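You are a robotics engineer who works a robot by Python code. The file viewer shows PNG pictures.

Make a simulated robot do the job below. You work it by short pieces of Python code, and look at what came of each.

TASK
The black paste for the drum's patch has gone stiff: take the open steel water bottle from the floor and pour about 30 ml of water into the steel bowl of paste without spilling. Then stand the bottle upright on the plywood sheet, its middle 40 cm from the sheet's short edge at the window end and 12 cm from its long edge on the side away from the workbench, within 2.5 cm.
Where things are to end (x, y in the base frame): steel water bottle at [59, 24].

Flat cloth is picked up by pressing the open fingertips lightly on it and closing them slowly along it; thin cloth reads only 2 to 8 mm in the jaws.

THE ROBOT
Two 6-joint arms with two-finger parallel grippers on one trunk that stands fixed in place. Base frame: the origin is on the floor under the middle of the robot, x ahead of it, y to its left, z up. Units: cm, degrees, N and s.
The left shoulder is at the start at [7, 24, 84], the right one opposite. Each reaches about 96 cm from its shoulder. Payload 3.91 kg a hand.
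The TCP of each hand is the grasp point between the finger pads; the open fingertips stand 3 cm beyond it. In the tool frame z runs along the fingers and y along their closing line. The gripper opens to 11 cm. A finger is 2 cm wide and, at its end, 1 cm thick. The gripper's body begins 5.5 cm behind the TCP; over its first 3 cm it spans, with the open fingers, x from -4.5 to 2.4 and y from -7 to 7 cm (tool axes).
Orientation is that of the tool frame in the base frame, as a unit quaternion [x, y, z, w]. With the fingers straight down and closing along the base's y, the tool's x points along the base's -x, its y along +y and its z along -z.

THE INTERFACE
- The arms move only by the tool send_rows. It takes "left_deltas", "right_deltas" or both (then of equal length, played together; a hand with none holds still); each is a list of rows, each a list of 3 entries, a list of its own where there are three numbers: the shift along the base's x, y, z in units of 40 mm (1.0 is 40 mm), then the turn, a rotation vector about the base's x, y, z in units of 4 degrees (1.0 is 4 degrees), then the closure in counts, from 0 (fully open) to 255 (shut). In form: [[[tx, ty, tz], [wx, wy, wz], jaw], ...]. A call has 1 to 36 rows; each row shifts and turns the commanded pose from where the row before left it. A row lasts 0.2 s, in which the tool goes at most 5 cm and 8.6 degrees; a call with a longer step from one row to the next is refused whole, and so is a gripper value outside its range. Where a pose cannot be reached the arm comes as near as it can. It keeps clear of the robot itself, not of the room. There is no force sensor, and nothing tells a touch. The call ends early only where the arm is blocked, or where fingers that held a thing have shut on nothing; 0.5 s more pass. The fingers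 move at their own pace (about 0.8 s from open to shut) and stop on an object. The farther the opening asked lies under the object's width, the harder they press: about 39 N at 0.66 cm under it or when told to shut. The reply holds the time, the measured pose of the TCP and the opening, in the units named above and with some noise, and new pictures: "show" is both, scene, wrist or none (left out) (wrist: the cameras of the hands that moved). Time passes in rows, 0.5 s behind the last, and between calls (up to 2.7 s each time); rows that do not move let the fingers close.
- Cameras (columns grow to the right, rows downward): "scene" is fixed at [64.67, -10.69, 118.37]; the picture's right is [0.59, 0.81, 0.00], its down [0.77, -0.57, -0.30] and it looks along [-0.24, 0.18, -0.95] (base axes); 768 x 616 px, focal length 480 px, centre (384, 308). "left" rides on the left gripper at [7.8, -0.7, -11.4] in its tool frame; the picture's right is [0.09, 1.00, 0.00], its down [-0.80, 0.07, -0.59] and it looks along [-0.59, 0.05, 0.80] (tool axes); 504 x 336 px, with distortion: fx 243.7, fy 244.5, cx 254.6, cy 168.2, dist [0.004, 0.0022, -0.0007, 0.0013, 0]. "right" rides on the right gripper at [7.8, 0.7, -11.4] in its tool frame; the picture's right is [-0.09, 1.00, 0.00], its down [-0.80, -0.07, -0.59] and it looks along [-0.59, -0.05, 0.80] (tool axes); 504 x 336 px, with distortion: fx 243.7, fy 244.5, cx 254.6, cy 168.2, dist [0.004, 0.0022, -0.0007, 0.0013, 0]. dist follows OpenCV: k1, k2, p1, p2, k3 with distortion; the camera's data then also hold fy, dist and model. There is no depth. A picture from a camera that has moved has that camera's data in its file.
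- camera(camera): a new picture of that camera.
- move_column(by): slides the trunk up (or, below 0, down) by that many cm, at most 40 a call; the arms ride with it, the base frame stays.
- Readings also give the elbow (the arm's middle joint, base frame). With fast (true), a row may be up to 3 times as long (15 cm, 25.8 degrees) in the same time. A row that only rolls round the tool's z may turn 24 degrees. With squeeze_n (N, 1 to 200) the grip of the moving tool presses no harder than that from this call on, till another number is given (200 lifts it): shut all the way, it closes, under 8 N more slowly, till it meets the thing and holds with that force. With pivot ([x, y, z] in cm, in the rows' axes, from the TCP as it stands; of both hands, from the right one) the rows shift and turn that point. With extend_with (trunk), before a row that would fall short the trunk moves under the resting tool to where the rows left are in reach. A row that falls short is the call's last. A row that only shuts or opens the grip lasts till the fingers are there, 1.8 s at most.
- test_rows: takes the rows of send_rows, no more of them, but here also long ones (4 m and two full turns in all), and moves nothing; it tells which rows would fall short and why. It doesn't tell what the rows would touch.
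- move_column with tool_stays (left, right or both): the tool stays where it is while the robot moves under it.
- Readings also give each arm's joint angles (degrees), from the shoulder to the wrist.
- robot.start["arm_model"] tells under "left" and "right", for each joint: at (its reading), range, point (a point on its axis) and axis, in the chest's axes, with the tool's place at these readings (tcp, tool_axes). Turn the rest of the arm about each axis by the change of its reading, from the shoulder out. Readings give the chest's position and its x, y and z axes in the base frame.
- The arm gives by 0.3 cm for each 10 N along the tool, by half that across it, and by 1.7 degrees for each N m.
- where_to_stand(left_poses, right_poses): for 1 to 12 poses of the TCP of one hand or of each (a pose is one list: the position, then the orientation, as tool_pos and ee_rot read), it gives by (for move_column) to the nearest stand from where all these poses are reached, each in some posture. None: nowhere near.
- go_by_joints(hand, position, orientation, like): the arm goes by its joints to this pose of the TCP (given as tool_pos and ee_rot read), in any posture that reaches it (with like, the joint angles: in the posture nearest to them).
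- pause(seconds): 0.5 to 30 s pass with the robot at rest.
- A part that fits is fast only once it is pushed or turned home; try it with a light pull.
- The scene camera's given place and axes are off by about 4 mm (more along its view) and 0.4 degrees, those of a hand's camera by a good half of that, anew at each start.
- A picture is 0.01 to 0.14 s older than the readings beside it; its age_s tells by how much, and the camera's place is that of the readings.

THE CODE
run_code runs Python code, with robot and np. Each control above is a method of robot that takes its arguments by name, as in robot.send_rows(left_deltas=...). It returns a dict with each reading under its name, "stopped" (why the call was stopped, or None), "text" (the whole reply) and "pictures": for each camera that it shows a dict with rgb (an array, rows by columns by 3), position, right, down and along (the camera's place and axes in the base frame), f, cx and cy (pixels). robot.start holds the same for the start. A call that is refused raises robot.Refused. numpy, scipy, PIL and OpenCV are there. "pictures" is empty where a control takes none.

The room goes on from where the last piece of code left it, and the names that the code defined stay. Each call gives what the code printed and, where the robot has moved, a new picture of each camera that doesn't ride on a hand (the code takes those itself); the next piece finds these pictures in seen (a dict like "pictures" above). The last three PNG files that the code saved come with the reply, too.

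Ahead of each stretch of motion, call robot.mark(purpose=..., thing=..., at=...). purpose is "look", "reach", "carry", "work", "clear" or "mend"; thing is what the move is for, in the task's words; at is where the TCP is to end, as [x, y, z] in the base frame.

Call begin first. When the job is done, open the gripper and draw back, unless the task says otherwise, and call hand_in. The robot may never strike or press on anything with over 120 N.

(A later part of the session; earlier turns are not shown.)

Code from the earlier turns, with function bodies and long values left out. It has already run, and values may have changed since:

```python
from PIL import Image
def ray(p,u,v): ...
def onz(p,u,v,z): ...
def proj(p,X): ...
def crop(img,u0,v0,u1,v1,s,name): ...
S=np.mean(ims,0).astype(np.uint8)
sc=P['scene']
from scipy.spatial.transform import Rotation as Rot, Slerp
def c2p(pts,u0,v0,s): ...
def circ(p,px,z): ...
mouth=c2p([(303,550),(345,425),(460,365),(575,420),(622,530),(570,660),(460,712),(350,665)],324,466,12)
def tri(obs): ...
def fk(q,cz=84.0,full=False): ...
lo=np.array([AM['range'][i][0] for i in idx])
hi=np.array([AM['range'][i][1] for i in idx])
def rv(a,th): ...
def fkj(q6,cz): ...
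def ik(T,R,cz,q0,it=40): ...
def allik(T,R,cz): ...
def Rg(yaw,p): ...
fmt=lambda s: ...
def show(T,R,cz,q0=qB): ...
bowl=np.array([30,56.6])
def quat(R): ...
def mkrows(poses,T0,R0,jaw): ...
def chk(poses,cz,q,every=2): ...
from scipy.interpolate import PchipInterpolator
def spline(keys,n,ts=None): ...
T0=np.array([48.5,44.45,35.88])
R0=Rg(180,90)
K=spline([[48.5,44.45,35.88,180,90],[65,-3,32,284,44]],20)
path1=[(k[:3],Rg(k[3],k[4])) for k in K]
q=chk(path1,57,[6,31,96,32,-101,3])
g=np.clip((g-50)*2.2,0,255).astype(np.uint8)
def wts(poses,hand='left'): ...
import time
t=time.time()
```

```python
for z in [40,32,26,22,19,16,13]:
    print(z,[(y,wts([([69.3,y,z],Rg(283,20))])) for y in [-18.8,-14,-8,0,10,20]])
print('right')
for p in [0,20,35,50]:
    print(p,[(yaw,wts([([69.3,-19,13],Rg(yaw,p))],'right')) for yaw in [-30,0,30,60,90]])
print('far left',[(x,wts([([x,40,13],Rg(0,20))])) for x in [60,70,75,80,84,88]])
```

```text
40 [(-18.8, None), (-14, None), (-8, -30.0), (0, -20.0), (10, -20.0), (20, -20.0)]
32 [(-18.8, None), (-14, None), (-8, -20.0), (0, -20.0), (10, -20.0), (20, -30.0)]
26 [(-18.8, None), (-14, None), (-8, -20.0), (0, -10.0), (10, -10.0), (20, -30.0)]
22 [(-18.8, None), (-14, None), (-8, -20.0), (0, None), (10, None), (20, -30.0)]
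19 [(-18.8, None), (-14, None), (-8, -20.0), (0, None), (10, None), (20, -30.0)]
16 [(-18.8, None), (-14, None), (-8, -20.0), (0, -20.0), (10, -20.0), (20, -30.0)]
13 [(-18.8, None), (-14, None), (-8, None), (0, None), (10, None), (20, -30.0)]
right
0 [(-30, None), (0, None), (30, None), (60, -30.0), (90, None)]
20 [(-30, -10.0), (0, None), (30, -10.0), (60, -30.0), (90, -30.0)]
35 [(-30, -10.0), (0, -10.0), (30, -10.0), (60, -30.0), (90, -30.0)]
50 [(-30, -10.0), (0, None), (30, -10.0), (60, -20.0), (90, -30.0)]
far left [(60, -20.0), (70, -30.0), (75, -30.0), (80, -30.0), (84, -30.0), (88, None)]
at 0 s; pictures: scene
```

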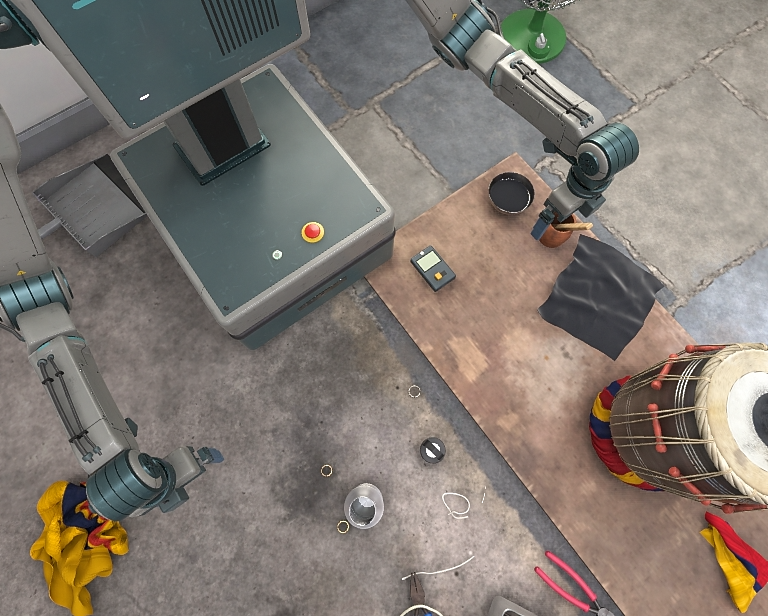

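```python
qs=np.array([6.3,31.3,95.9,31.8,-101.3,3.1])
K=spline([[48.5,44.45,35.88,180,90],[56,24,34,232,56],[64.5,0,31,283,35]],18)
path1=[(k[:3],Rg(k[3],k[4])) for k in K]
q=chk(path1,84,qs)
print(robot.test_rows(left_deltas=mkrows(path1,T0,R0,0))['text'])
for dz in [24,27,30]:
  for yaw,p in [(283,20),(278,20),(283,10),(288,15),(280,30)]:
    ex=[([65,-2,20+dz],Rg(yaw,p)),([69.3,-18.8,13+dz],Rg(yaw,p))]
    print(dz,yaw,p,show(*ex[-1],84),robot.test_rows(left_deltas=mkrows(path1+ex,T0,R0,0))['text'])
```

```text
0 [49.  43.2 35.8] True [   9   29   94   29 -105    6] m 10.0 elb [14. 44. 49.] wr [50. 43. 55.]
2 [50.2 39.8 35.5] True [  14   23   90   25 -113   13] m 2.3 elb [18. 40. 48.] wr [53. 41. 54.]
4 [51.9 35.3 35.1] True [  19   17   83   24 -118   25] m -3.3 elb [22. 36. 48.] wr [57. 38. 53.]
6 [53.8 30.  34.6] True [  23   12   75   28 -120   40] m -4.8 elb [25. 33. 48.] wr [60. 35. 52.]
8 [56. 24. 34.] True [  26    9   69   36 -116   57] m -1.1 elb [27. 30. 49.] wr [63. 32. 50.]
10 [58.2 17.8 33.3] True [  27    5   65   43 -108   71] m 6.9 elb [27. 28. 49.] wr [63. 29. 48.]
12 [60.4 11.7 32.6] True [ 26   1  63  47 -97  82] m 17.6 elb [27. 25. 48.] wr [63. 25. 46.]
14 [62.4  6.1 31.8] True [ 25  -3  61  48 -86  89] m 20.1 elb [26. 22. 48.] wr [62. 21. 44.]
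16 [63.9  1.7 31.2] True [ 25  -7  60  48 -76  93] m 16.3 elb [26. 19. 48.] wr [61. 17. 42.]
17 [64.5  0.  31. ] True [ 24  -8  59  48 -72  95] m 14.8 elb [26. 18. 48.] wr [61. 15. 42.]
left hand would fall short: row 5, 6, 7, 8 (row 5: joint 5 at its end (1 is at the shoulder); short by 2.7 cm and 8.0 degrees; another posture of the arm reaches the last pose; with extend_with the robot looks for a place from which the rows are in reach)
24 283 20 ([40.3, -20.3, 29.8, 61.2, -55.3, 82.4], 'elb', [33.0, 10.0, 56.0], 'wr', [65.0, -1.0, 43.0]) left hand would fall short: row 5, 6, 7, 8, 9, 10, 11, 20 (row 5: joint 5 at its end (1 is at the shoulder); short by 2.7 cm and 8.0 degrees; no clear posture reaches the last pose from here; with extend_with the robot looks for a place from which the rows are in reach)
24 278 20 ([45.9, -19.4, 20.0, 64.9, -57.9, 76.4], 'elb', [36.0, 10.0, 59.0], 'wr', [67.0, -1.0, 44.0]) left hand would fall short: row 5, 6, 7, 8, 9, 10, 11, 20 (row 5: joint 5 at its end (1 is at the shoulder); short by 2.7 cm and 8.0 degrees; another posture of the arm reaches the last pose; with extend_with the robot looks for a place from which the rows are in reach)
24 283 10 ([44.9, -18.8, 16.3, 81.0, -55.9, 64.9], 'elb', [36.0, 11.0, 58.0], 'wr', [65.0, -1.0, 40.0]) left hand would fall short: row 5, 6, 7, 8, 9, 10, 11, 20 (row 5: joint 5 at its end (1 is at the shoulder); short by 2.7 cm and 8.0 degrees; another posture of the arm reaches the last pose; with extend_with the robot looks for a place from which the rows are in reach)
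24 288 15 ([37.1, -20.5, 32.7, 67.5, -51.7, 79.2], 'elb', [32.0, 10.0, 55.0], 'wr', [64.0, -1.0, 42.0]) left hand would fall short: row 5, 6, 7, 8, 9, 10, 11, 20 (row 5: joint 5 at its end (1 is at the shoulder); short by 2.7 cm and 8.0 degrees; no clear posture reaches the last pose from here; with extend_with the robot looks for a place from which the rows are in reach)
24 280 30 ([42.0, -21.4, 31.5, 46.8, -58.4, 91.7], 'elb', [34.0, 9.0, 57.0], 'wr', [66.0, -3.0, 46.0]) left hand would fall short: row 5, 6, 7, 8, 9, 10, 11, 20 (row 5: joint 5 at its end (1 is at the shoulder); short by 2.7 cm and 8.0 degrees; no clear posture reaches the last pose from here; with extend_with the robot looks for a place from which the rows are in reach)
27 283 20 ([37.6, -21.2, 39.3, 55.9, -58.8, 89.5], 'elb', [32.0, 9.0, 55.0], 'wr', [65.0, -1.0, 46.0]) left hand would fall short: row 5, 6, 7, 8, 9, 10, 11, 20 (row 5: joint 5 at its end (1 is at the shoulder); short by 2.7 cm and 8.0 degrees; the last pose is in reach with the trunk moved by 5.0 cm; with extend_with the robot looks for a place from which the rows are in reach)
27 278 20 ([41.5, -20.3, 32.9, 58.6, -61.9, 85.3], 'elb', [34.0, 10.0, 57.0], 'wr', [67.0, -1.0, 46.0]) left hand would fall short: row 5, 6, 7, 8, 9, 10, 11, 20 (row 5: joint 5 at its end (1 is at the shoulder); short by 2.7 cm and 8.0 degrees; no clear posture reaches the last pose from here; with extend_with the robot looks for a place from which the rows are in reach)
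27 283 10 ([39.1, -19.7, 32.0, 72.4, -58.2, 76.7], 'elb', [33.0, 10.0, 55.0], 'wr', [65.0, -1.0, 43.0]) left hand would fall short: row 5, 6, 7, 8, 9, 10, 11, 20 (row 5: joint 5 at its end (1 is at the shoulder); short by 2.7 cm and 8.0 degrees; no clear posture reaches the last pose from here; with extend_with the robot looks for a place from which the rows are in reach)
27 288 15 ([34.5, -21.4, 41.8, 61.5, -54.4, 86.9], 'elb', [30.0, 9.0, 54.0], 'wr', [64.0, -1.0, 45.0]) left hand would fall short: row 5, 6, 7, 8, 9, 10, 11, 20 (row 5: joint 5 at its end (1 is at the shoulder); short by 2.7 cm and 8.0 degrees; no clear posture reaches the last pose from here; with extend_with the robot looks for a place from which the rows are in reach)
27 280 30 ([39.8, -22.3, 39.9, 42.9, -62.8, 97.1], 'elb', [33.0, 8.0, 56.0], 'wr', [66.0, -3.0, 49.0]) left hand would fall short: row 5, 6, 7, 8, 9, 10, 11, 20 (row 5: joint 5 at its end (1 is at the shoulder); short by 2.7 cm and 8.0 degrees; no clear posture reaches the last pose from here; with extend_with the robot looks for a place from which the rows are in reach)
30 283 20 ([36.2, -22.1, 46.3, 52.2, -61.8, 95.0], 'elb', [31.0, 9.0, 55.0], 'wr', [65.0, -1.0, 49.0]) left hand would fall short: row 5, 6, 7, 8, 9, 10, 11, 20 (row 5: joint 5 at its end (1 is at the shoulder); short by 2.7 cm and 8.0 degrees; no clear posture reaches the last pose from here; with extend_with the robot looks for a place from which the rows are in reach)
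30 278 20 ([39.6, -21.2, 41.0, 54.9, -65.1, 91.4], 'elb', [33.0, 9.0, 56.0], 'wr', [67.0, -1.0, 49.0]) left hand would fall short: row 5, 6, 7, 8, 9, 10, 11, 20 (row 5: joint 5 at its end (1 is at the shoulder); short by 2.7 cm and 8.0 degrees; the last pose is in reach with the trunk moved by 5.0 cm; with extend_with the robot looks for a place from which the rows are in reach)
30 283 10 ([36.6, -20.7, 41.0, 67.4, -60.3, 84.1], 'elb', [31.0, 9.0, 54.0], 'wr', [65.0, -1.0, 46.0]) left hand would fall short: row 5, 6, 7, 8, 9, 10, 11, 20 (row 5: joint 5 at its end (1 is at the shoulder); short by 2.7 cm and 8.0 degrees; the last pose is in reach with the trunk moved by 5.0 cm; with extend_with the robot looks for a place from which the rows are in reach)
30 288 15 ([33.1, -22.4, 48.7, 57.0, -57.0, 92.9], 'elb', [29.0, 8.0, 53.0], 'wr', [64.0, -1.0, 48.0]) left hand would fall short: row 5, 6, 7, 8, 9, 10, 11, 20 (row 5: joint 5 at its end (1 is at the shoulder); short by 2.7 cm and 8.0 degrees; no clear posture reaches the last pose from here; with extend_with the robot looks for a place from which the rows are in reach)
30 280 30 ([38.7, -23.2, 46.3, 40.2, -66.5, 101.4], 'elb', [32.0, 8.0, 56.0], 'wr', [66.0, -3.0, 52.0]) left hand would fall short: row 5, 6, 7, 8, 9, 10, 11, 20 (row 5: joint 5 at its end (1 is at the shoulder); short by 2.7 cm and 8.0 degrees; no clear posture reaches the last pose from here; with extend_with the robot looks for a place from which the rows are in reach)
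at 0 s; pictures: scene
```

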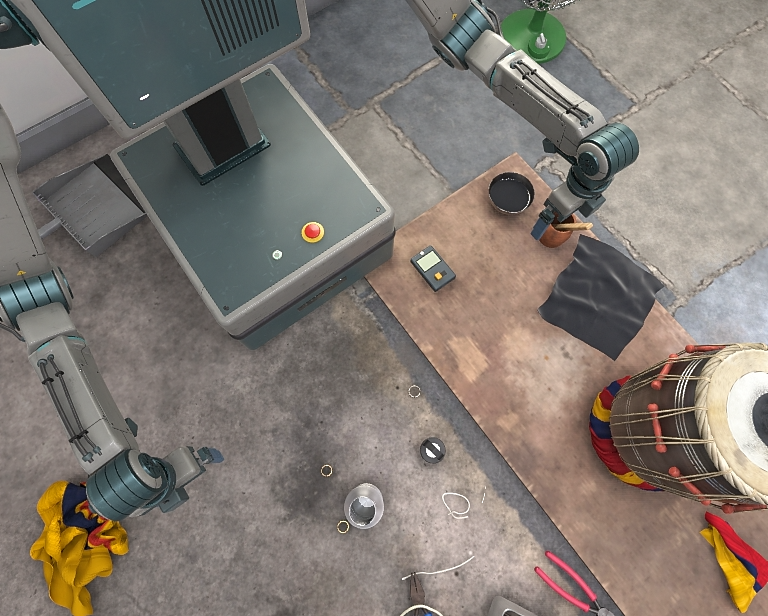

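```python
def jpath(qa,qb,n,cz):
    u=np.arange(1,n+1)/n; s=0.5*u+0.5*(3*u*u-2*u**3)
    return [fkj(np.array(qa)+(np.array(qb)-qa)*k,cz)[:2] for k in s]
q1=np.array([24,-8,59,48,-72,95.])
path1=jpath(qs,q1,16,84)
print(robot.test_rows(left_deltas=mkrows(path1,T0,R0,0))['text'])
for j1,j4 in [(36,40),(45,18),(50,8)]:
  for j2 in [-16,-18,-19,-20,-21,-22]:
    ex=jpath(q1,[j1,j2,j4,65,-58,80],8,84)
    print(j1,j2,ex[-1][0].round(1),robot.test_rows(left_deltas=mkrows(path1+ex,T0,R0,0))['text'][:170])
```

```text
every row is in reach
36 -16 [ 71.  -12.7  38.3] every row is in reach
36 -18 [ 70.2 -15.3  39.3] left hand would fall short: row 23, 24 (row 23: the arm would meet the robot's body; short by 1.1 cm and 1.0 degrees; the last pose is in reach with the trunk moved by 5.
36 -19 [ 69.8 -16.5  39.9] left hand would fall short: row 22, 23, 24 (row 22: the arm would meet the robot's body; short by 1.4 cm and 1.0 degrees; the last pose is in reach with the trunk moved b
36 -20 [ 69.4 -17.8  40.5] left hand would fall short: row 21, 22, 23, 24 (row 21: the arm would meet the robot's body; short by 0.4 cm and 0.0 degrees; the last pose is in reach with the trunk mov
36 -21 [ 69.  -19.1  41.1] left hand would fall short: row 21, 22, 23, 24 (row 21: the arm would meet the robot's body; short by 2.2 cm and 2.0 degrees; the last pose is in reach with the trunk mov
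36 -22 [ 68.5 -20.3  41.7] left hand would fall short: row 21, 22, 23, 24 (row 21: the arm would meet the robot's body; short by 3.8 cm and 4.0 degrees; no clear posture reaches the last pose from 
45 -16 [ 69.2 -14.2  33. ] every row is in reach
45 -18 [ 68.2 -17.   34. ] every row is in reach
45 -19 [ 67.7 -18.4  34.5] every row is in reach
45 -20 [ 67.2 -19.7  35. ] every row is in reach
45 -21 [ 66.6 -21.1  35.6] left hand would fall short: row 23, 24 (row 23: the arm would meet the robot's body; short by 1.5 cm and 1.0 degrees; no clear posture reaches the last pose from here; wi
45 -22 [ 66.  -22.4  36.2] left hand would fall short: row 22, 23, 24 (row 22: the arm would meet the robot's body; short by 1.6 cm and 1.0 degrees; no clear posture reaches the last pose from here
50 -16 [ 68.4 -14.3  32.2] every row is in reach
50 -18 [ 67.3 -17.1  33.1] every row is in reach
50 -19 [ 66.8 -18.5  33.5] every row is in reach
50 -20 [ 66.2 -19.8  34. ] every row is in reach
50 -21 [ 65.6 -21.2  34.5] every row is in reach
50 -22 [ 65.  -22.5  35. ] left hand would fall short: row 24 (row 24: the arm would meet the robot's body; short by 2.0 cm and 1.0 degrees; another posture of the arm reaches the last pose; with e
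at 0 s; pictures: scene
```

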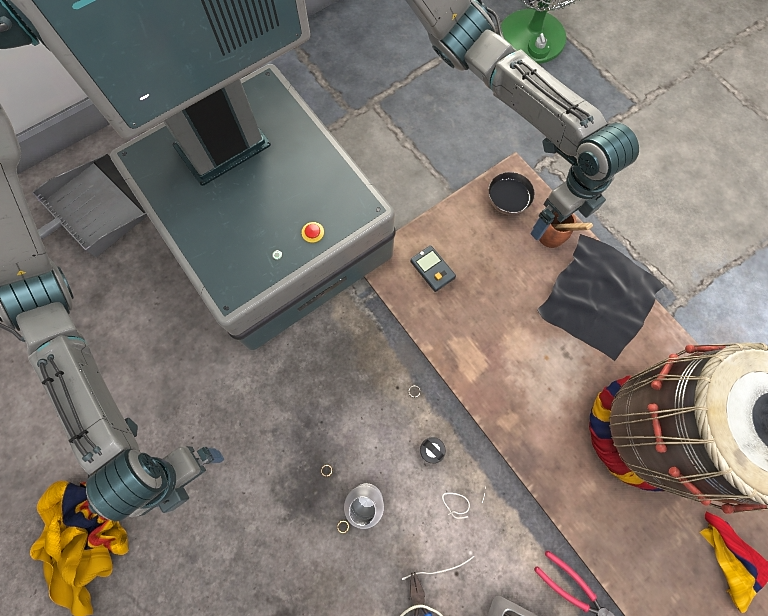

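```python
T1=np.array([67.5,-3,33]);R1=Rg(277,35)
q1,ok=ik(T1,R1,84,q1);print(q1,ok)
path1=jpath(qs,q1,18,84);path1[-1]=(T1,R1)
rows=mkrows(path1,T0,R0,0)
print(max(np.linalg.norm(r[0])*4 for r in rows),max(np.linalg.norm(r[1])*4 for r in rows),min(p[0][2] for p in path1),max(p[0][0] for p in path1))
tr=robot.test_rows(left_deltas=rows)['text'];print(tr)
CUR=[T0,R0]
def go(poses,jaw,**kw):
    rows=mkrows(poses,CUR[0],CUR[1],jaw)
    r=robot.send_rows(left_deltas=rows,**kw)
    CUR[0],CUR[1]=np.array(poses[-1][0],float),poses[-1][1]
    Rm=Rot.from_quat(r['left_ee_rot']).as_matrix()
    print('t',r['time'],'stopped',r['stopped'],'pos',r['left_tool_pos'],'err',(np.array(r['left_tool_pos'])-CUR[0]).round(2),np.degrees(Rot.from_matrix(Rm@CUR[1].T).as_rotvec()).round(2),'w',r['left_gripper_width'],'q',r['left_joint angles'],'chest',r['chest position'])
    return r
def snap(cam,n=4):
    ps=[robot.camera(camera=cam)['pictures'][cam] for i in range(n)]
    p=dict(ps[-1]);p['rgb']=np.mean([x['rgb'].astype(float) for x in ps],0).round().astype(np.uint8)
    for k in ['position','right','down','along']: p[k]=np.mean([x[k] for x in ps],0)
    return p
def big(p,name,s=3): Image.fromarray(p['rgb']).resize((p['rgb'].shape[1]*s,p['rgb'].shape[0]*s),Image.BICUBIC).save(name)
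if tr.startswith('every'):
    robot.mark(purpose='reach',thing='steel water bottle',at=T1.tolist())
    r=go(path1,0)
    L1=snap('left');big(L1,'l.png')
```

```text
[ 32.91288685  -9.94473589  47.95576613  47.43663092 -73.85753429
  90.72427301] True
3.8038535146965233 7.848601030812236 29.349708695964296 67.5
every row is in reach
t 5.0 stopped None pos [67.56, -2.9, 33.0] err [0.06 0.1  0.  ] [-0.2   0.06 -0.18] w 11.03 q [32.8, -9.9, 0.0, 48.3, 47.7, -74.1, 90.6] chest [0.12, -0.16, 84.16]
at 5 s; pictures: scene, l.png
```

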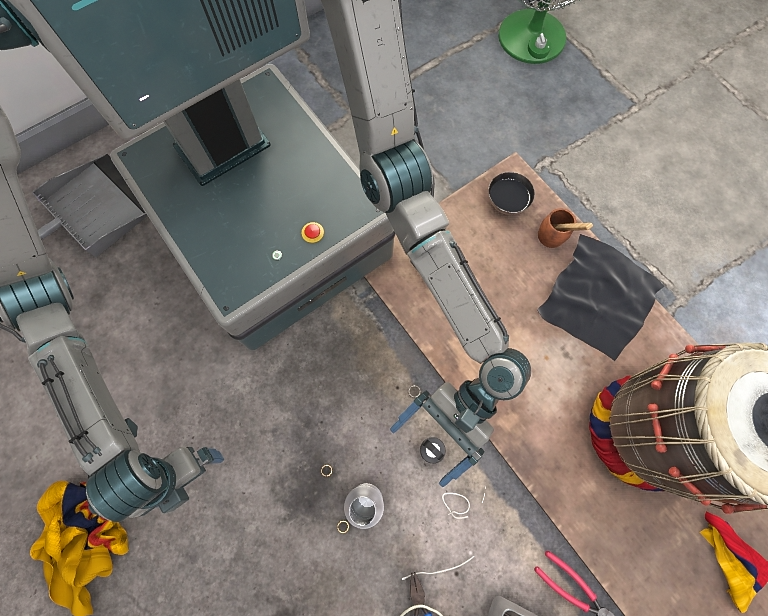

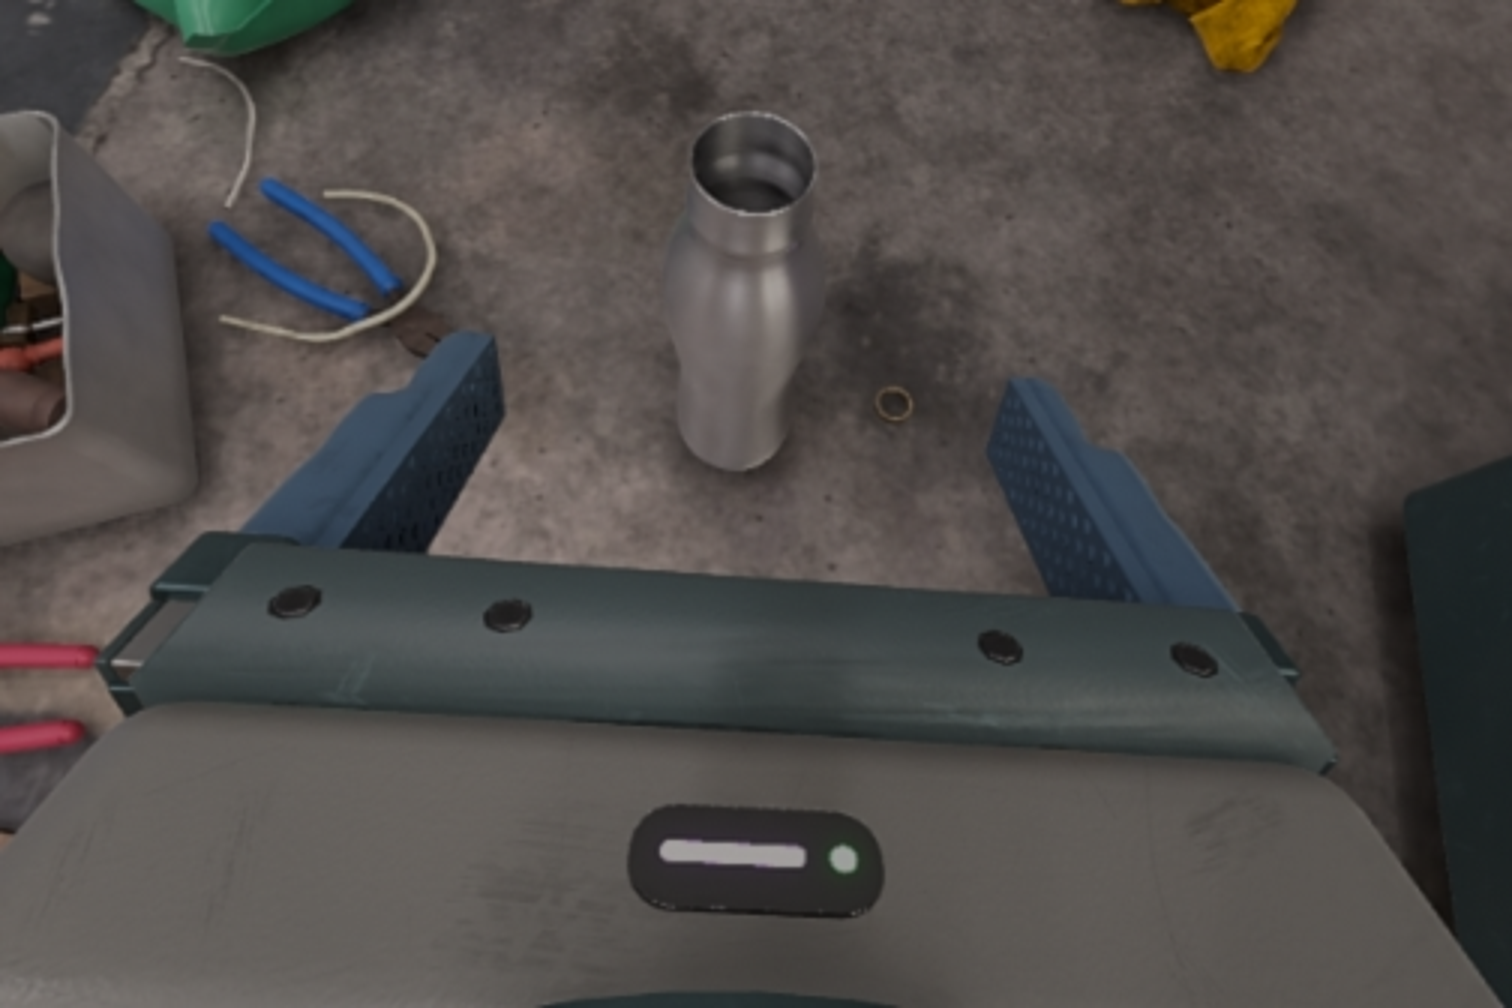

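```python
m1=c2p([(692,160),(712,124),(754,112),(797,128),(816,165),(797,202),(752,213),(710,197)],0,0,3)
for z in [18,19,20,21,22,23]: print(z,circ(L1,m1,z),circ(sc,mouth,z))
b1=c2p([(682,440),(700,460),(735,470),(765,462),(783,442)],0,0,3)
for z in [0,0.5,1]: print(z,circ(L1,b1,z))
print('ring',tri([(sc,326.3,470),(L1,894/3-.5,404/3-.5)]))
g=np.clip((L1['rgb'].astype(float)-35)*2.4,0,255).astype(np.uint8)
crop(g,200,28,300,168,9,'a.png')
```

```text
18 (array([ 70.71, -24.52,   2.98]), np.float64(0.03)) (array([ 69.72, -19.7 ,   2.56]), np.float64(0.03))
19 (array([ 70.6 , -23.57,   2.87]), np.float64(0.03)) (array([ 69.67, -19.61,   2.54]), np.float64(0.03))
20 (array([ 70.49, -22.63,   2.76]), np.float64(0.03)) (array([ 69.62, -19.52,   2.51]), np.float64(0.03))
21 (array([ 70.38, -21.68,   2.66]), np.float64(0.03)) (array([ 69.57, -19.43,   2.49]), np.float64(0.03))
22 (array([ 70.27, -20.73,   2.55]), np.float64(0.03)) (array([ 69.52, -19.34,   2.46]), np.float64(0.03))
23 (array([ 70.16, -19.78,   2.44]), np.float64(0.02)) (array([ 69.47, -19.25,   2.44]), np.float64(0.03))
0 (array([ 70.32, -19.65,   3.85]), np.float64(0.03))
0.5 (array([ 70.29, -19.41,   3.81]), np.float64(0.03))
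1 (array([ 70.26, -19.18,   3.76]), np.float64(0.03))
ring (array([ 58.96, -23.11,  -0.42]), [array([0.5, 1.7]), array([1.7, 0.8])])
at 5 s; pictures: a.png
```

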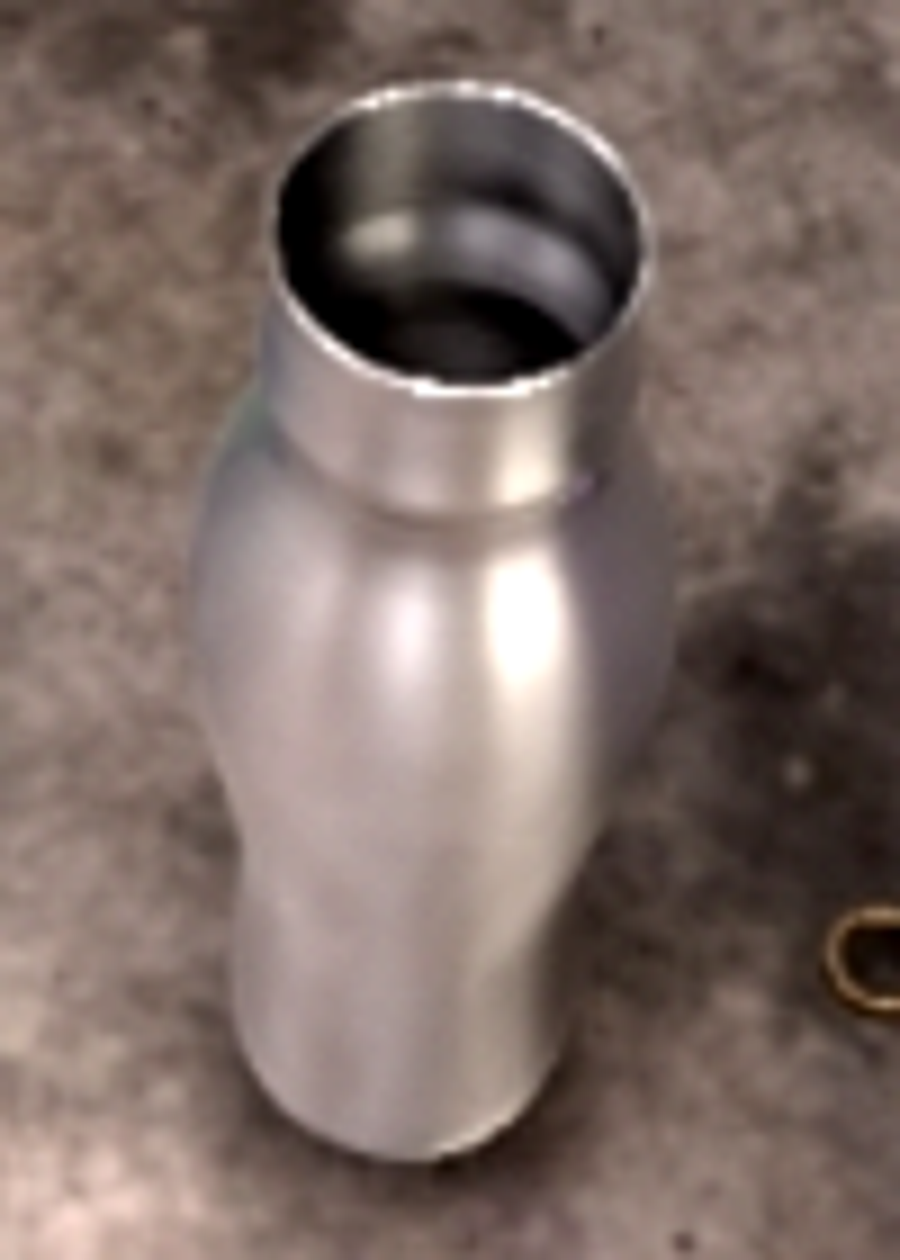

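```python
left_e=c2p([(267,290),(262,350),(255,380),(225,430),(203,490),(193,560),(193,640),(203,710),(220,770),(240,830),(244,860),(238,900),(233,960),(237,1020),(255,1075),(290,1120),(340,1152),(400,1162)],200,28,9)
right_e=c2p([(645,300),(638,380),(642,430),(664,490),(677,570),(674,650),(655,730),(620,810),(590,870),(577,930),(572,1010),(555,1075),(510,1128),(460,1155)],200,28,9)
def axis_xy(z): return np.array([70.29,-19.45])+(np.array([70.13,-19.48])-[70.29,-19.45])*z/23.3
for z in np.arange(0,23.5,1):
    rl=[np.hypot(*(onz(L1,u,v,z)[:2]-axis_xy(z))) for u,v in left_e]
    rr=[np.hypot(*(onz(L1,u,v,z)[:2]-axis_xy(z))) for u,v in right_e]
    print(z,round(min(rl),2),round(min(rr),2))
u,v=c2p([(450,525)],200,28,9)[0]
print([(z,round(np.hypot(*(onz(L1,u,v,z)[:2]-axis_xy(z))),2)) for z in [20,20.5,21,21.5]])
```

```text
0.0 3.65 3.79
1.0 3.72 3.89
2.0 3.71 3.85
3.0 3.67 3.82
4.0 3.59 3.65
5.0 3.5 3.56
6.0 3.38 3.54
7.0 3.31 3.57
8.0 3.33 3.51
9.0 3.36 3.53
10.0 3.45 3.65
11.0 3.64 3.79
12.0 3.71 3.86
13.0 3.84 4.03
14.0 3.92 4.04
15.0 3.91 4.03
16.0 3.85 3.95
17.0 3.74 3.76
18.0 3.47 3.42
19.0 3.06 3.01
20.0 2.78 2.78
21.0 2.63 2.59
22.0 2.54 2.56
23.0 2.6 2.46
[(20, np.float64(1.93)), (20.5, np.float64(2.31)), (21, np.float64(2.69)), (21.5, np.float64(3.06))]
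at 5 s; pictures: none, as the robot has not moved
```

```python
ringp=c2p([(185,400),(210,470),(230,512),(250,550),(290,585),(400,630),(515,648),(590,625)],342,486,20)
disc=c2p([(335,270),(375,360),(440,420),(520,420),(600,405)],342,486,20)
ax=np.array([69.46,-19.22])
for z in [0,3,6,8,10,12,14,16,18,20]:
    print(z,[round(np.hypot(*(onz(sc,u,v,z)[:2]-ax)),2).item() for u,v in ringp],[round(np.hypot(*(onz(sc,u,v,z)[:2]-ax)),2).item() for u,v in disc],(onz(sc,366,501.75,z)[:2]-ax).round(2))
pz=[0,0.5,2,4,6,7.5,9,11,13,14.5,16,17,18,19,20,20.7,23.3]
pr=[3.6,3.8,3.8,3.62,3.46,3.42,3.46,3.7,3.92,3.98,3.9,3.73,3.42,3.0,2.6,2.42,2.42]
rof=PchipInterpolator(pz,pr)
zz=np.linspace(0.2,23.3,463);ri=rof(zz)-0.1
def Vret(th,head=0):
    t=np.radians(th);s0=ri[-1]-(23.3-zz)/np.tan(t)-head/np.sin(t)
    c=np.clip(s0/ri,-1,1);return np.trapezoid(ri**2*(np.arccos(c)-c*np.sqrt(1-c*c)),zz)
Vup=lambda h:np.trapezoid(np.pi*ri**2*(zz<h),zz)
print([(h,round(Vup(h))) for h in range(2,23,2)])
print([(t,round(Vret(t))) for t in [30,40,45,50,55,60,62,64,66,68,70,72,74,76,78,80,82,84,86,88,90]])
S1=snap('scene',8)
Image.fromarray(S1['rgb'][490:530,344:384]).resize((960,960),Image.NEAREST).save('a.png')
```

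```text
0 [3.76, 3.79, 3.84, 3.92, 3.9, 3.75, 3.79, 3.7] [1.89, 1.59, 1.53, 1.4, 1.69] [ 0.24 -0.29]
3 [3.5, 3.49, 3.52, 3.59, 3.56, 3.41, 3.47, 3.42] [1.78, 1.36, 1.24, 1.17, 1.58] [ 0.11 -0.07]
6 [3.25, 3.2, 3.21, 3.27, 3.22, 3.07, 3.17, 3.16] [1.71, 1.16, 0.95, 0.97, 1.5] [-0.01  0.15]
8 [3.1, 3.02, 3.01, 3.05, 2.99, 2.84, 2.96, 2.99] [1.68, 1.04, 0.76, 0.86, 1.47] [-0.1  0.3]
10 [2.95, 2.83, 2.81, 2.84, 2.77, 2.62, 2.76, 2.82] [1.68, 0.95, 0.57, 0.77, 1.46] [-0.18  0.45]
12 [2.8, 2.66, 2.61, 2.63, 2.54, 2.39, 2.57, 2.66] [1.69, 0.89, 0.38, 0.73, 1.48] [-0.27  0.6 ]
14 [2.67, 2.49, 2.42, 2.42, 2.32, 2.17, 2.38, 2.51] [1.72, 0.86, 0.19, 0.73, 1.51] [-0.35  0.75]
16 [2.55, 2.33, 2.24, 2.21, 2.1, 1.94, 2.19, 2.37] [1.76, 0.88, 0.02, 0.77, 1.57] [-0.44  0.9 ]
18 [2.44, 2.18, 2.06, 2.01, 1.88, 1.72, 2.02, 2.25] [1.83, 0.93, 0.2, 0.86, 1.64] [-0.52  1.05]
20 [2.35, 2.04, 1.89, 1.82, 1.66, 1.49, 1.85, 2.13] [1.9, 1.01, 0.39, 0.97, 1.73] [-0.61  1.2 ]
[(2, 76), (4, 159), (6, 233), (8, 303), (10, 374), (12, 455), (14, 546), (16, 640), (18, 722), (20, 776), (22, 810)]
[(30, 810), (40, 799), (45, 790), (50, 776), (55, 755), (60, 726), (62, 711), (64, 695), (66, 676), (68, 655), (70, 630), (72, 601), (74, 565), (76, 516), (78, 457), (80, 394), (82, 329), (84, 264), (86, 202), (88, 143), (90, 90)]
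at 5 s; pictures: a.png
```

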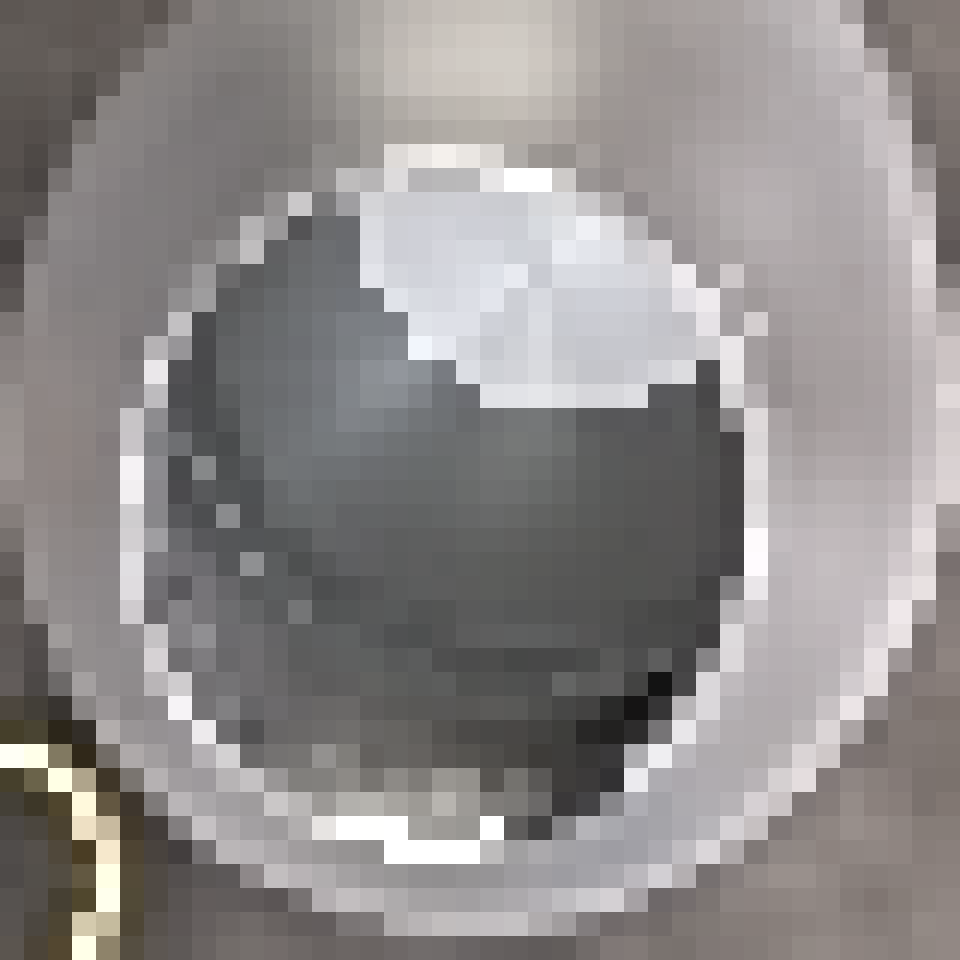

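```python
def pourpose(yaw,p,th,lip,h=9.0,back=0.5):
    a=np.array([np.cos(np.radians(yaw)),np.sin(np.radians(yaw)),0]);d=np.cross(-a,[0,0,1])
    Q=rv(-a,np.radians(th))
    return np.array(lip)-Q@(d*2.4+[0,0,h]+a*back),Q@Rg(yaw,p)
for p in [12,22]:
  for yaw in [-60,-45,-30,-15]:
    for cz in [62,68,74]:
      d=np.array([-np.sin(np.radians(yaw)),np.cos(np.radians(yaw))])
      res=[]
      for th,lz,bk in [(30,29,10),(60,22,4),(90,11,1.5)]:
        T,R=pourpose(yaw,p,th,np.r_[bowl-d*bk,lz])
        q,ok=ik(T,R,cz,[-25,40,65,140,-85,100],80);res.append(q.round().astype(int).tolist() if ok else None)
      print(p,yaw,cz,res,fkj(q,cz)[3][[2,4]].round().tolist())
lim=lambda j1:np.interp(j1,[27,36,45,50,60],[-13.5,-17.3,-20.2,-21.2,-21.2])
def mg(T,R,cz):
    q,ok=ik(np.array(T,float),R,cz,[40,-19,35,55,-60,90],200)
    return (q[:3].round(1).tolist(),round(q[1]-lim(q[0]),1)) if ok else None
for cz in [71,73,75]:
    print('look',cz,[(yaw,mg([69.9,-17,27.5],Rg(yaw,38),cz)) for yaw in [266,270,274,278]])
for p in [12,22]:
  for cz in [54,56,58,60]:
    print('grasp',p,cz,[(yaw,mg([69.9,-18.9,14.3],Rg(yaw,p),cz)) for yaw in [270,274,278,282]])
```

```text
12 -60 62 [None, [-60, 70, 83, 174, -82, 89], [-34, 52, 65, 153, -98, 133]] [[-6.0, 56.0, 40.0], [15.0, 70.0, 13.0]]
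12 -60 68 [[-62, 66, 85, 173, -74, 57], [-44, 56, 73, 157, -88, 99], [-22, 44, 49, 141, -106, 131]] [[-2.0, 52.0, 40.0], [15.0, 70.0, 13.0]]
12 -60 74 [[-48, 53, 74, 156, -80, 66], [-32, 47, 59, 144, -95, 101], [-5, 38, 21, 124, -117, 121]] [[6.0, 49.0, 41.0], [15.0, 70.0, 13.0]]
12 -45 62 [None, [-66, 71, 92, 191, -69, 81], [-42, 52, 74, 166, -82, 129]] [[-9.0, 56.0, 42.0], [12.0, 65.0, 13.0]]
12 -45 68 [[-66, 63, 94, 186, -61, 51], [-50, 55, 82, 169, -72, 95], [-31, 43, 60, 155, -89, 131]] [[-7.0, 52.0, 41.0], [12.0, 65.0, 13.0]]
12 -45 74 [[-52, 50, 84, 167, -64, 63], [-39, 45, 69, 157, -78, 99], [-19, 37, 41, 145, -99, 127]] [[-2.0, 48.0, 42.0], [12.0, 65.0, 13.0]]
12 -30 62 [[-91, 89, 112, 239, -68, 11], [-67, 67, 100, 204, -58, 72], [-46, 49, 82, 178, -67, 122]] [[-11.0, 55.0, 42.0], [10.0, 60.0, 13.0]]
12 -30 68 [[-64, 57, 102, 197, -47, 44], [-53, 52, 90, 182, -57, 88], [-36, 41, 69, 167, -73, 127]] [[-10.0, 51.0, 42.0], [10.0, 60.0, 13.0]]
12 -30 74 [[-53, 45, 92, 177, -50, 57], [-43, 42, 78, 168, -63, 95], [-26, 35, 53, 158, -82, 126]] [[-6.0, 47.0, 43.0], [10.0, 60.0, 13.0]]
12 -15 62 [[-72, 66, 118, 239, -45, 10], [-63, 60, 107, 218, -46, 62], [-48, 46, 89, 191, -54, 113]] [[-13.0, 53.0, 41.0], [10.0, 55.0, 13.0]]
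12 -15 68 [[-59, 49, 109, 211, -35, 32], [-52, 47, 96, 195, -45, 78], [-39, 38, 77, 179, -59, 119]] [[-12.0, 49.0, 41.0], [10.0, 55.0, 13.0]]
12 -15 74 [[-51, 38, 98, 189, -36, 48], [-44, 38, 85, 180, -49, 87], [-30, 31, 62, 170, -67, 121]] [[-9.0, 45.0, 43.0], [10.0, 55.0, 13.0]]
22 -60 62 [None, [-60, 74, 84, 168, -81, 91], [-28, 51, 62, 144, -106, 135]] [[-3.0, 56.0, 38.0], [18.0, 71.0, 13.0]]
22 -60 68 [[-70, 75, 90, 176, -66, 53], [-42, 58, 74, 148, -88, 102], [-17, 44, 45, 131, -114, 131]] [[0.0, 52.0, 39.0], [18.0, 71.0, 13.0]]
22 -60 74 [[-51, 58, 80, 152, -73, 68], [-30, 48, 61, 136, -96, 103], None] [[13.0, 49.0, 42.0], [18.0, 71.0, 14.0]]
22 -45 62 [None, [-68, 77, 92, 187, -68, 82], [-36, 51, 70, 157, -90, 133]] [[-7.0, 56.0, 40.0], [15.0, 67.0, 13.0]]
22 -45 68 [[-73, 73, 98, 191, -54, 46], [-49, 58, 82, 162, -72, 100], [-26, 43, 56, 146, -98, 133]] [[-4.0, 52.0, 40.0], [15.0, 67.0, 13.0]]
22 -45 74 [[-55, 55, 88, 163, -57, 66], [-38, 48, 70, 148, -80, 104], [-12, 37, 34, 134, -107, 127]] [[2.0, 49.0, 42.0], [15.0, 67.0, 13.0]]
22 -30 62 [None, [-70, 75, 99, 203, -58, 74], [-42, 50, 78, 169, -75, 128]] [[-9.0, 56.0, 41.0], [13.0, 63.0, 13.0]]
22 -30 68 [[-69, 67, 106, 203, -42, 41], [-53, 56, 90, 174, -58, 95], [-32, 42, 65, 158, -82, 131]] [[-8.0, 51.0, 41.0], [13.0, 63.0, 13.0]]
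22 -30 74 [[-56, 51, 96, 173, -42, 63], [-42, 45, 78, 159, -64, 102], [-21, 35, 47, 149, -91, 129]] [[-3.0, 48.0, 42.0], [13.0, 63.0, 13.0]]
22 -15 62 [None, [-67, 69, 106, 216, -47, 66], [-45, 48, 85, 181, -61, 121]] [[-11.0, 54.0, 41.0], [12.0, 58.0, 13.0]]
22 -15 68 [[-63, 57, 112, 217, -28, 30], [-53, 52, 96, 186, -44, 87], [-36, 39, 73, 169, -67, 126]] [[-10.0, 50.0, 41.0], [12.0, 58.0, 13.0]]
22 -15 74 [[-53, 44, 102, 184, -28, 55], [-43, 42, 85, 170, -49, 97], [-26, 33, 57, 161, -75, 126]] [[-6.0, 46.0, 42.0], [12.0, 58.0, 13.0]]
look 71 [(266, ([51.2, -20.4, 24.7], np.float64(0.8))), (270, ([47.4, -20.9, 31.6], np.float64(-0.3))), (274, ([44.3, -21.5, 36.8], np.float64(-1.5))), (278, ([41.7, -22.1, 41.2], np.float64(-3.0)))]
look 73 [(266, ([55.3, -19.9, 13.6], np.float64(1.3))), (270, ([49.3, -20.4, 24.9], np.float64(0.6))), (274, ([45.6, -21.0, 31.4], np.float64(-0.6))), (278, ([42.7, -21.6, 36.5], np.float64(-2.1)))]
look 75 [(266, None), (270, ([53.9, -19.8, 12.8], np.float64(1.4))), (274, ([47.8, -20.4, 24.2], np.float64(0.4))), (278, ([44.2, -21.0, 30.6], np.float64(-1.0)))]
grasp 12 54 [(270, ([49.6, -18.8, 21.7], np.float64(2.3))), (274, ([44.7, -19.5, 30.6], np.float64(0.6))), (278, ([41.0, -20.1, 36.9], np.float64(-1.2))), (282, ([38.0, -20.9, 41.8], np.float64(-3.0)))]
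grasp 12 56 [(270, None), (274, ([47.3, -18.9, 22.5], np.float64(1.8))), (278, ([42.7, -19.6, 30.8], np.float64(-0.1))), (282, ([39.2, -20.3, 36.7], np.float64(-2.0)))]
grasp 12 58 [(270, None), (274, None), (278, ([45.6, -19.0, 22.2], np.float64(1.3))), (282, ([41.1, -19.7, 30.1], np.float64(-0.8)))]
grasp 12 60 [(270, None), (274, None), (278, None), (282, ([44.4, -19.1, 20.7], np.float64(0.9)))]
grasp 22 54 [(270, ([47.2, -20.3, 31.0], np.float64(0.4))), (274, ([43.6, -20.9, 37.2], np.float64(-1.2))), (278, ([40.6, -21.6, 42.2], np.float64(-2.8))), (282, ([37.9, -22.4, 46.4], np.float64(-4.5)))]
grasp 22 56 [(270, ([49.3, -19.7, 23.9], np.float64(1.3))), (274, ([44.9, -20.4, 31.8], np.float64(-0.2))), (278, ([41.5, -21.0, 37.6], np.float64(-2.0))), (282, ([38.6, -21.8, 42.2], np.float64(-3.7)))]
grasp 22 58 [(270, ([55.5, -19.2, 8.6], np.float64(2.0))), (274, ([47.1, -19.8, 24.5], np.float64(0.8))), (278, ([43.0, -20.5, 31.8], np.float64(-0.9))), (282, ([39.7, -21.2, 37.2], np.float64(-2.7)))]
grasp 22 60 [(270, None), (274, ([53.6, -19.2, 8.8], np.float64(2.0))), (278, ([45.5, -19.9, 24.0], np.float64(0.4))), (282, ([41.4, -20.6, 31.1], np.float64(-1.5)))]
at 5 s; pictures: none, as the robot has not moved
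```

```python
print([ (cz,ik(np.array([47.3,39.7,32.6]),Rg(180,90),cz,qs)[0].round().tolist()) for cz in [78,75,73]])
robot.mark(purpose='reach',thing='steel water bottle',at=[69.9,-17.1,28])
r=robot.move_column(by=-11,tool_stays='left');print(r['text'])
T2=np.array([69.9,-17.1,28]);R2=Rg(270,35)
K=spline([[*T1,277,35],[*T2,270,35]],8)
path2=[(k[:3],Rg(k[3],k[4])) for k in K]
print(mg(T2,R2,r['chest position'][2]))
print(robot.test_rows(left_deltas=mkrows(path2,*CUR,0))['text'])
```

```text
[(78, [6.0, 27.0, 104.0, 29.0, -108.0, 7.0]), (75, [7.0, 29.0, 107.0, 31.0, -112.0, 9.0]), (73, [8.0, 30.0, 109.0, 33.0, -114.0, 10.0])]
time: 7.3
left_tool_pos: [67.55, -2.91, 33.02]
left_ee_rot: [0.664, -0.589, 0.345, 0.306]
left_gripper_width: 11.03
left_joint angles: [31.9, -11.7, 0.0, 67.3, 43.5, -86.2, 104.4]
left_elbow: [29.91, 15.57, 39.93]
right_tool_pos: [47.33, -39.74, 21.67]
right_ee_rot: [0.0, 1.0, 0.001, -0.001]
right_gripper_width: 11.01
right_joint angles: [4.0, 24.3, 0.0, 97.5, 24.7, -100.9, 3.1]
right_elbow: [11.66, -40.88, 35.95]
trunk travel left (down, up): [-22.5, 71.5]
chest position: [0.13, -0.1, 73.03]
chest axes: [[1.0, 0.0, -0.0015], [0.0, 1.0, 0.0025], [0.0015, -0.0025, 1.0]]
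([49.0, -20.0, 25.0], np.float64(1.0))
every row is in reach
at 7 s; pictures: scene
```

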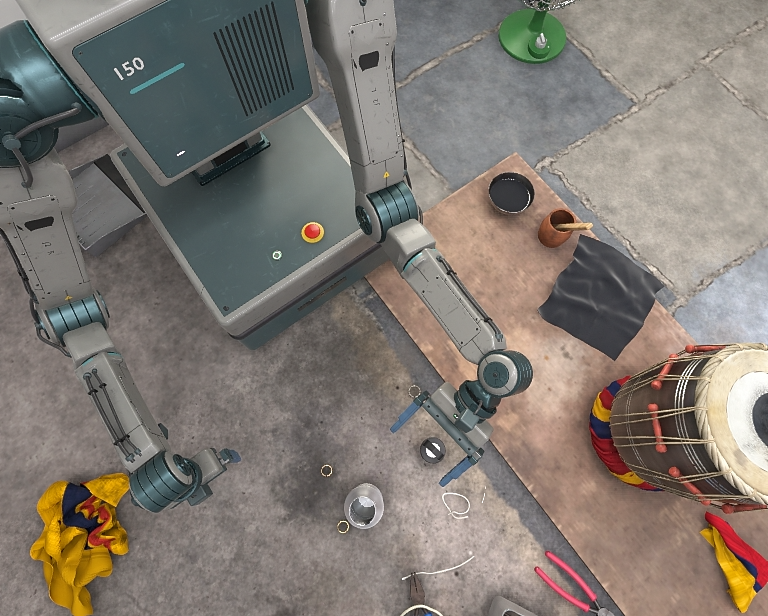

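```python
robot.mark(purpose='reach',thing='steel water bottle',at=T2.tolist())
r=go(path2,0)
L2=snap('left',8);big(L2,'l.png')
u,v=proj(L2,[70,-19.4,23.3])[0].astype(int);print(u,v)
g=np.clip((L2['rgb'].astype(float)-25)*2.4,0,255).astype(np.uint8)
crop(g,u-45,v-45,u+45,v+45,12,'a.png')
```

```text
t 9.4 stopped None pos [69.89, -17.07, 28.15] err [-0.01  0.03  0.15] [ 0.2   0.07 -0.04] w 11.03 q [48.3, -20.1, 0.0, 27.0, 43.5, -67.9, 89.8] chest [0.14, -0.13, 73.03]
251 152
at 9 s; pictures: scene, l.png, a.png
```

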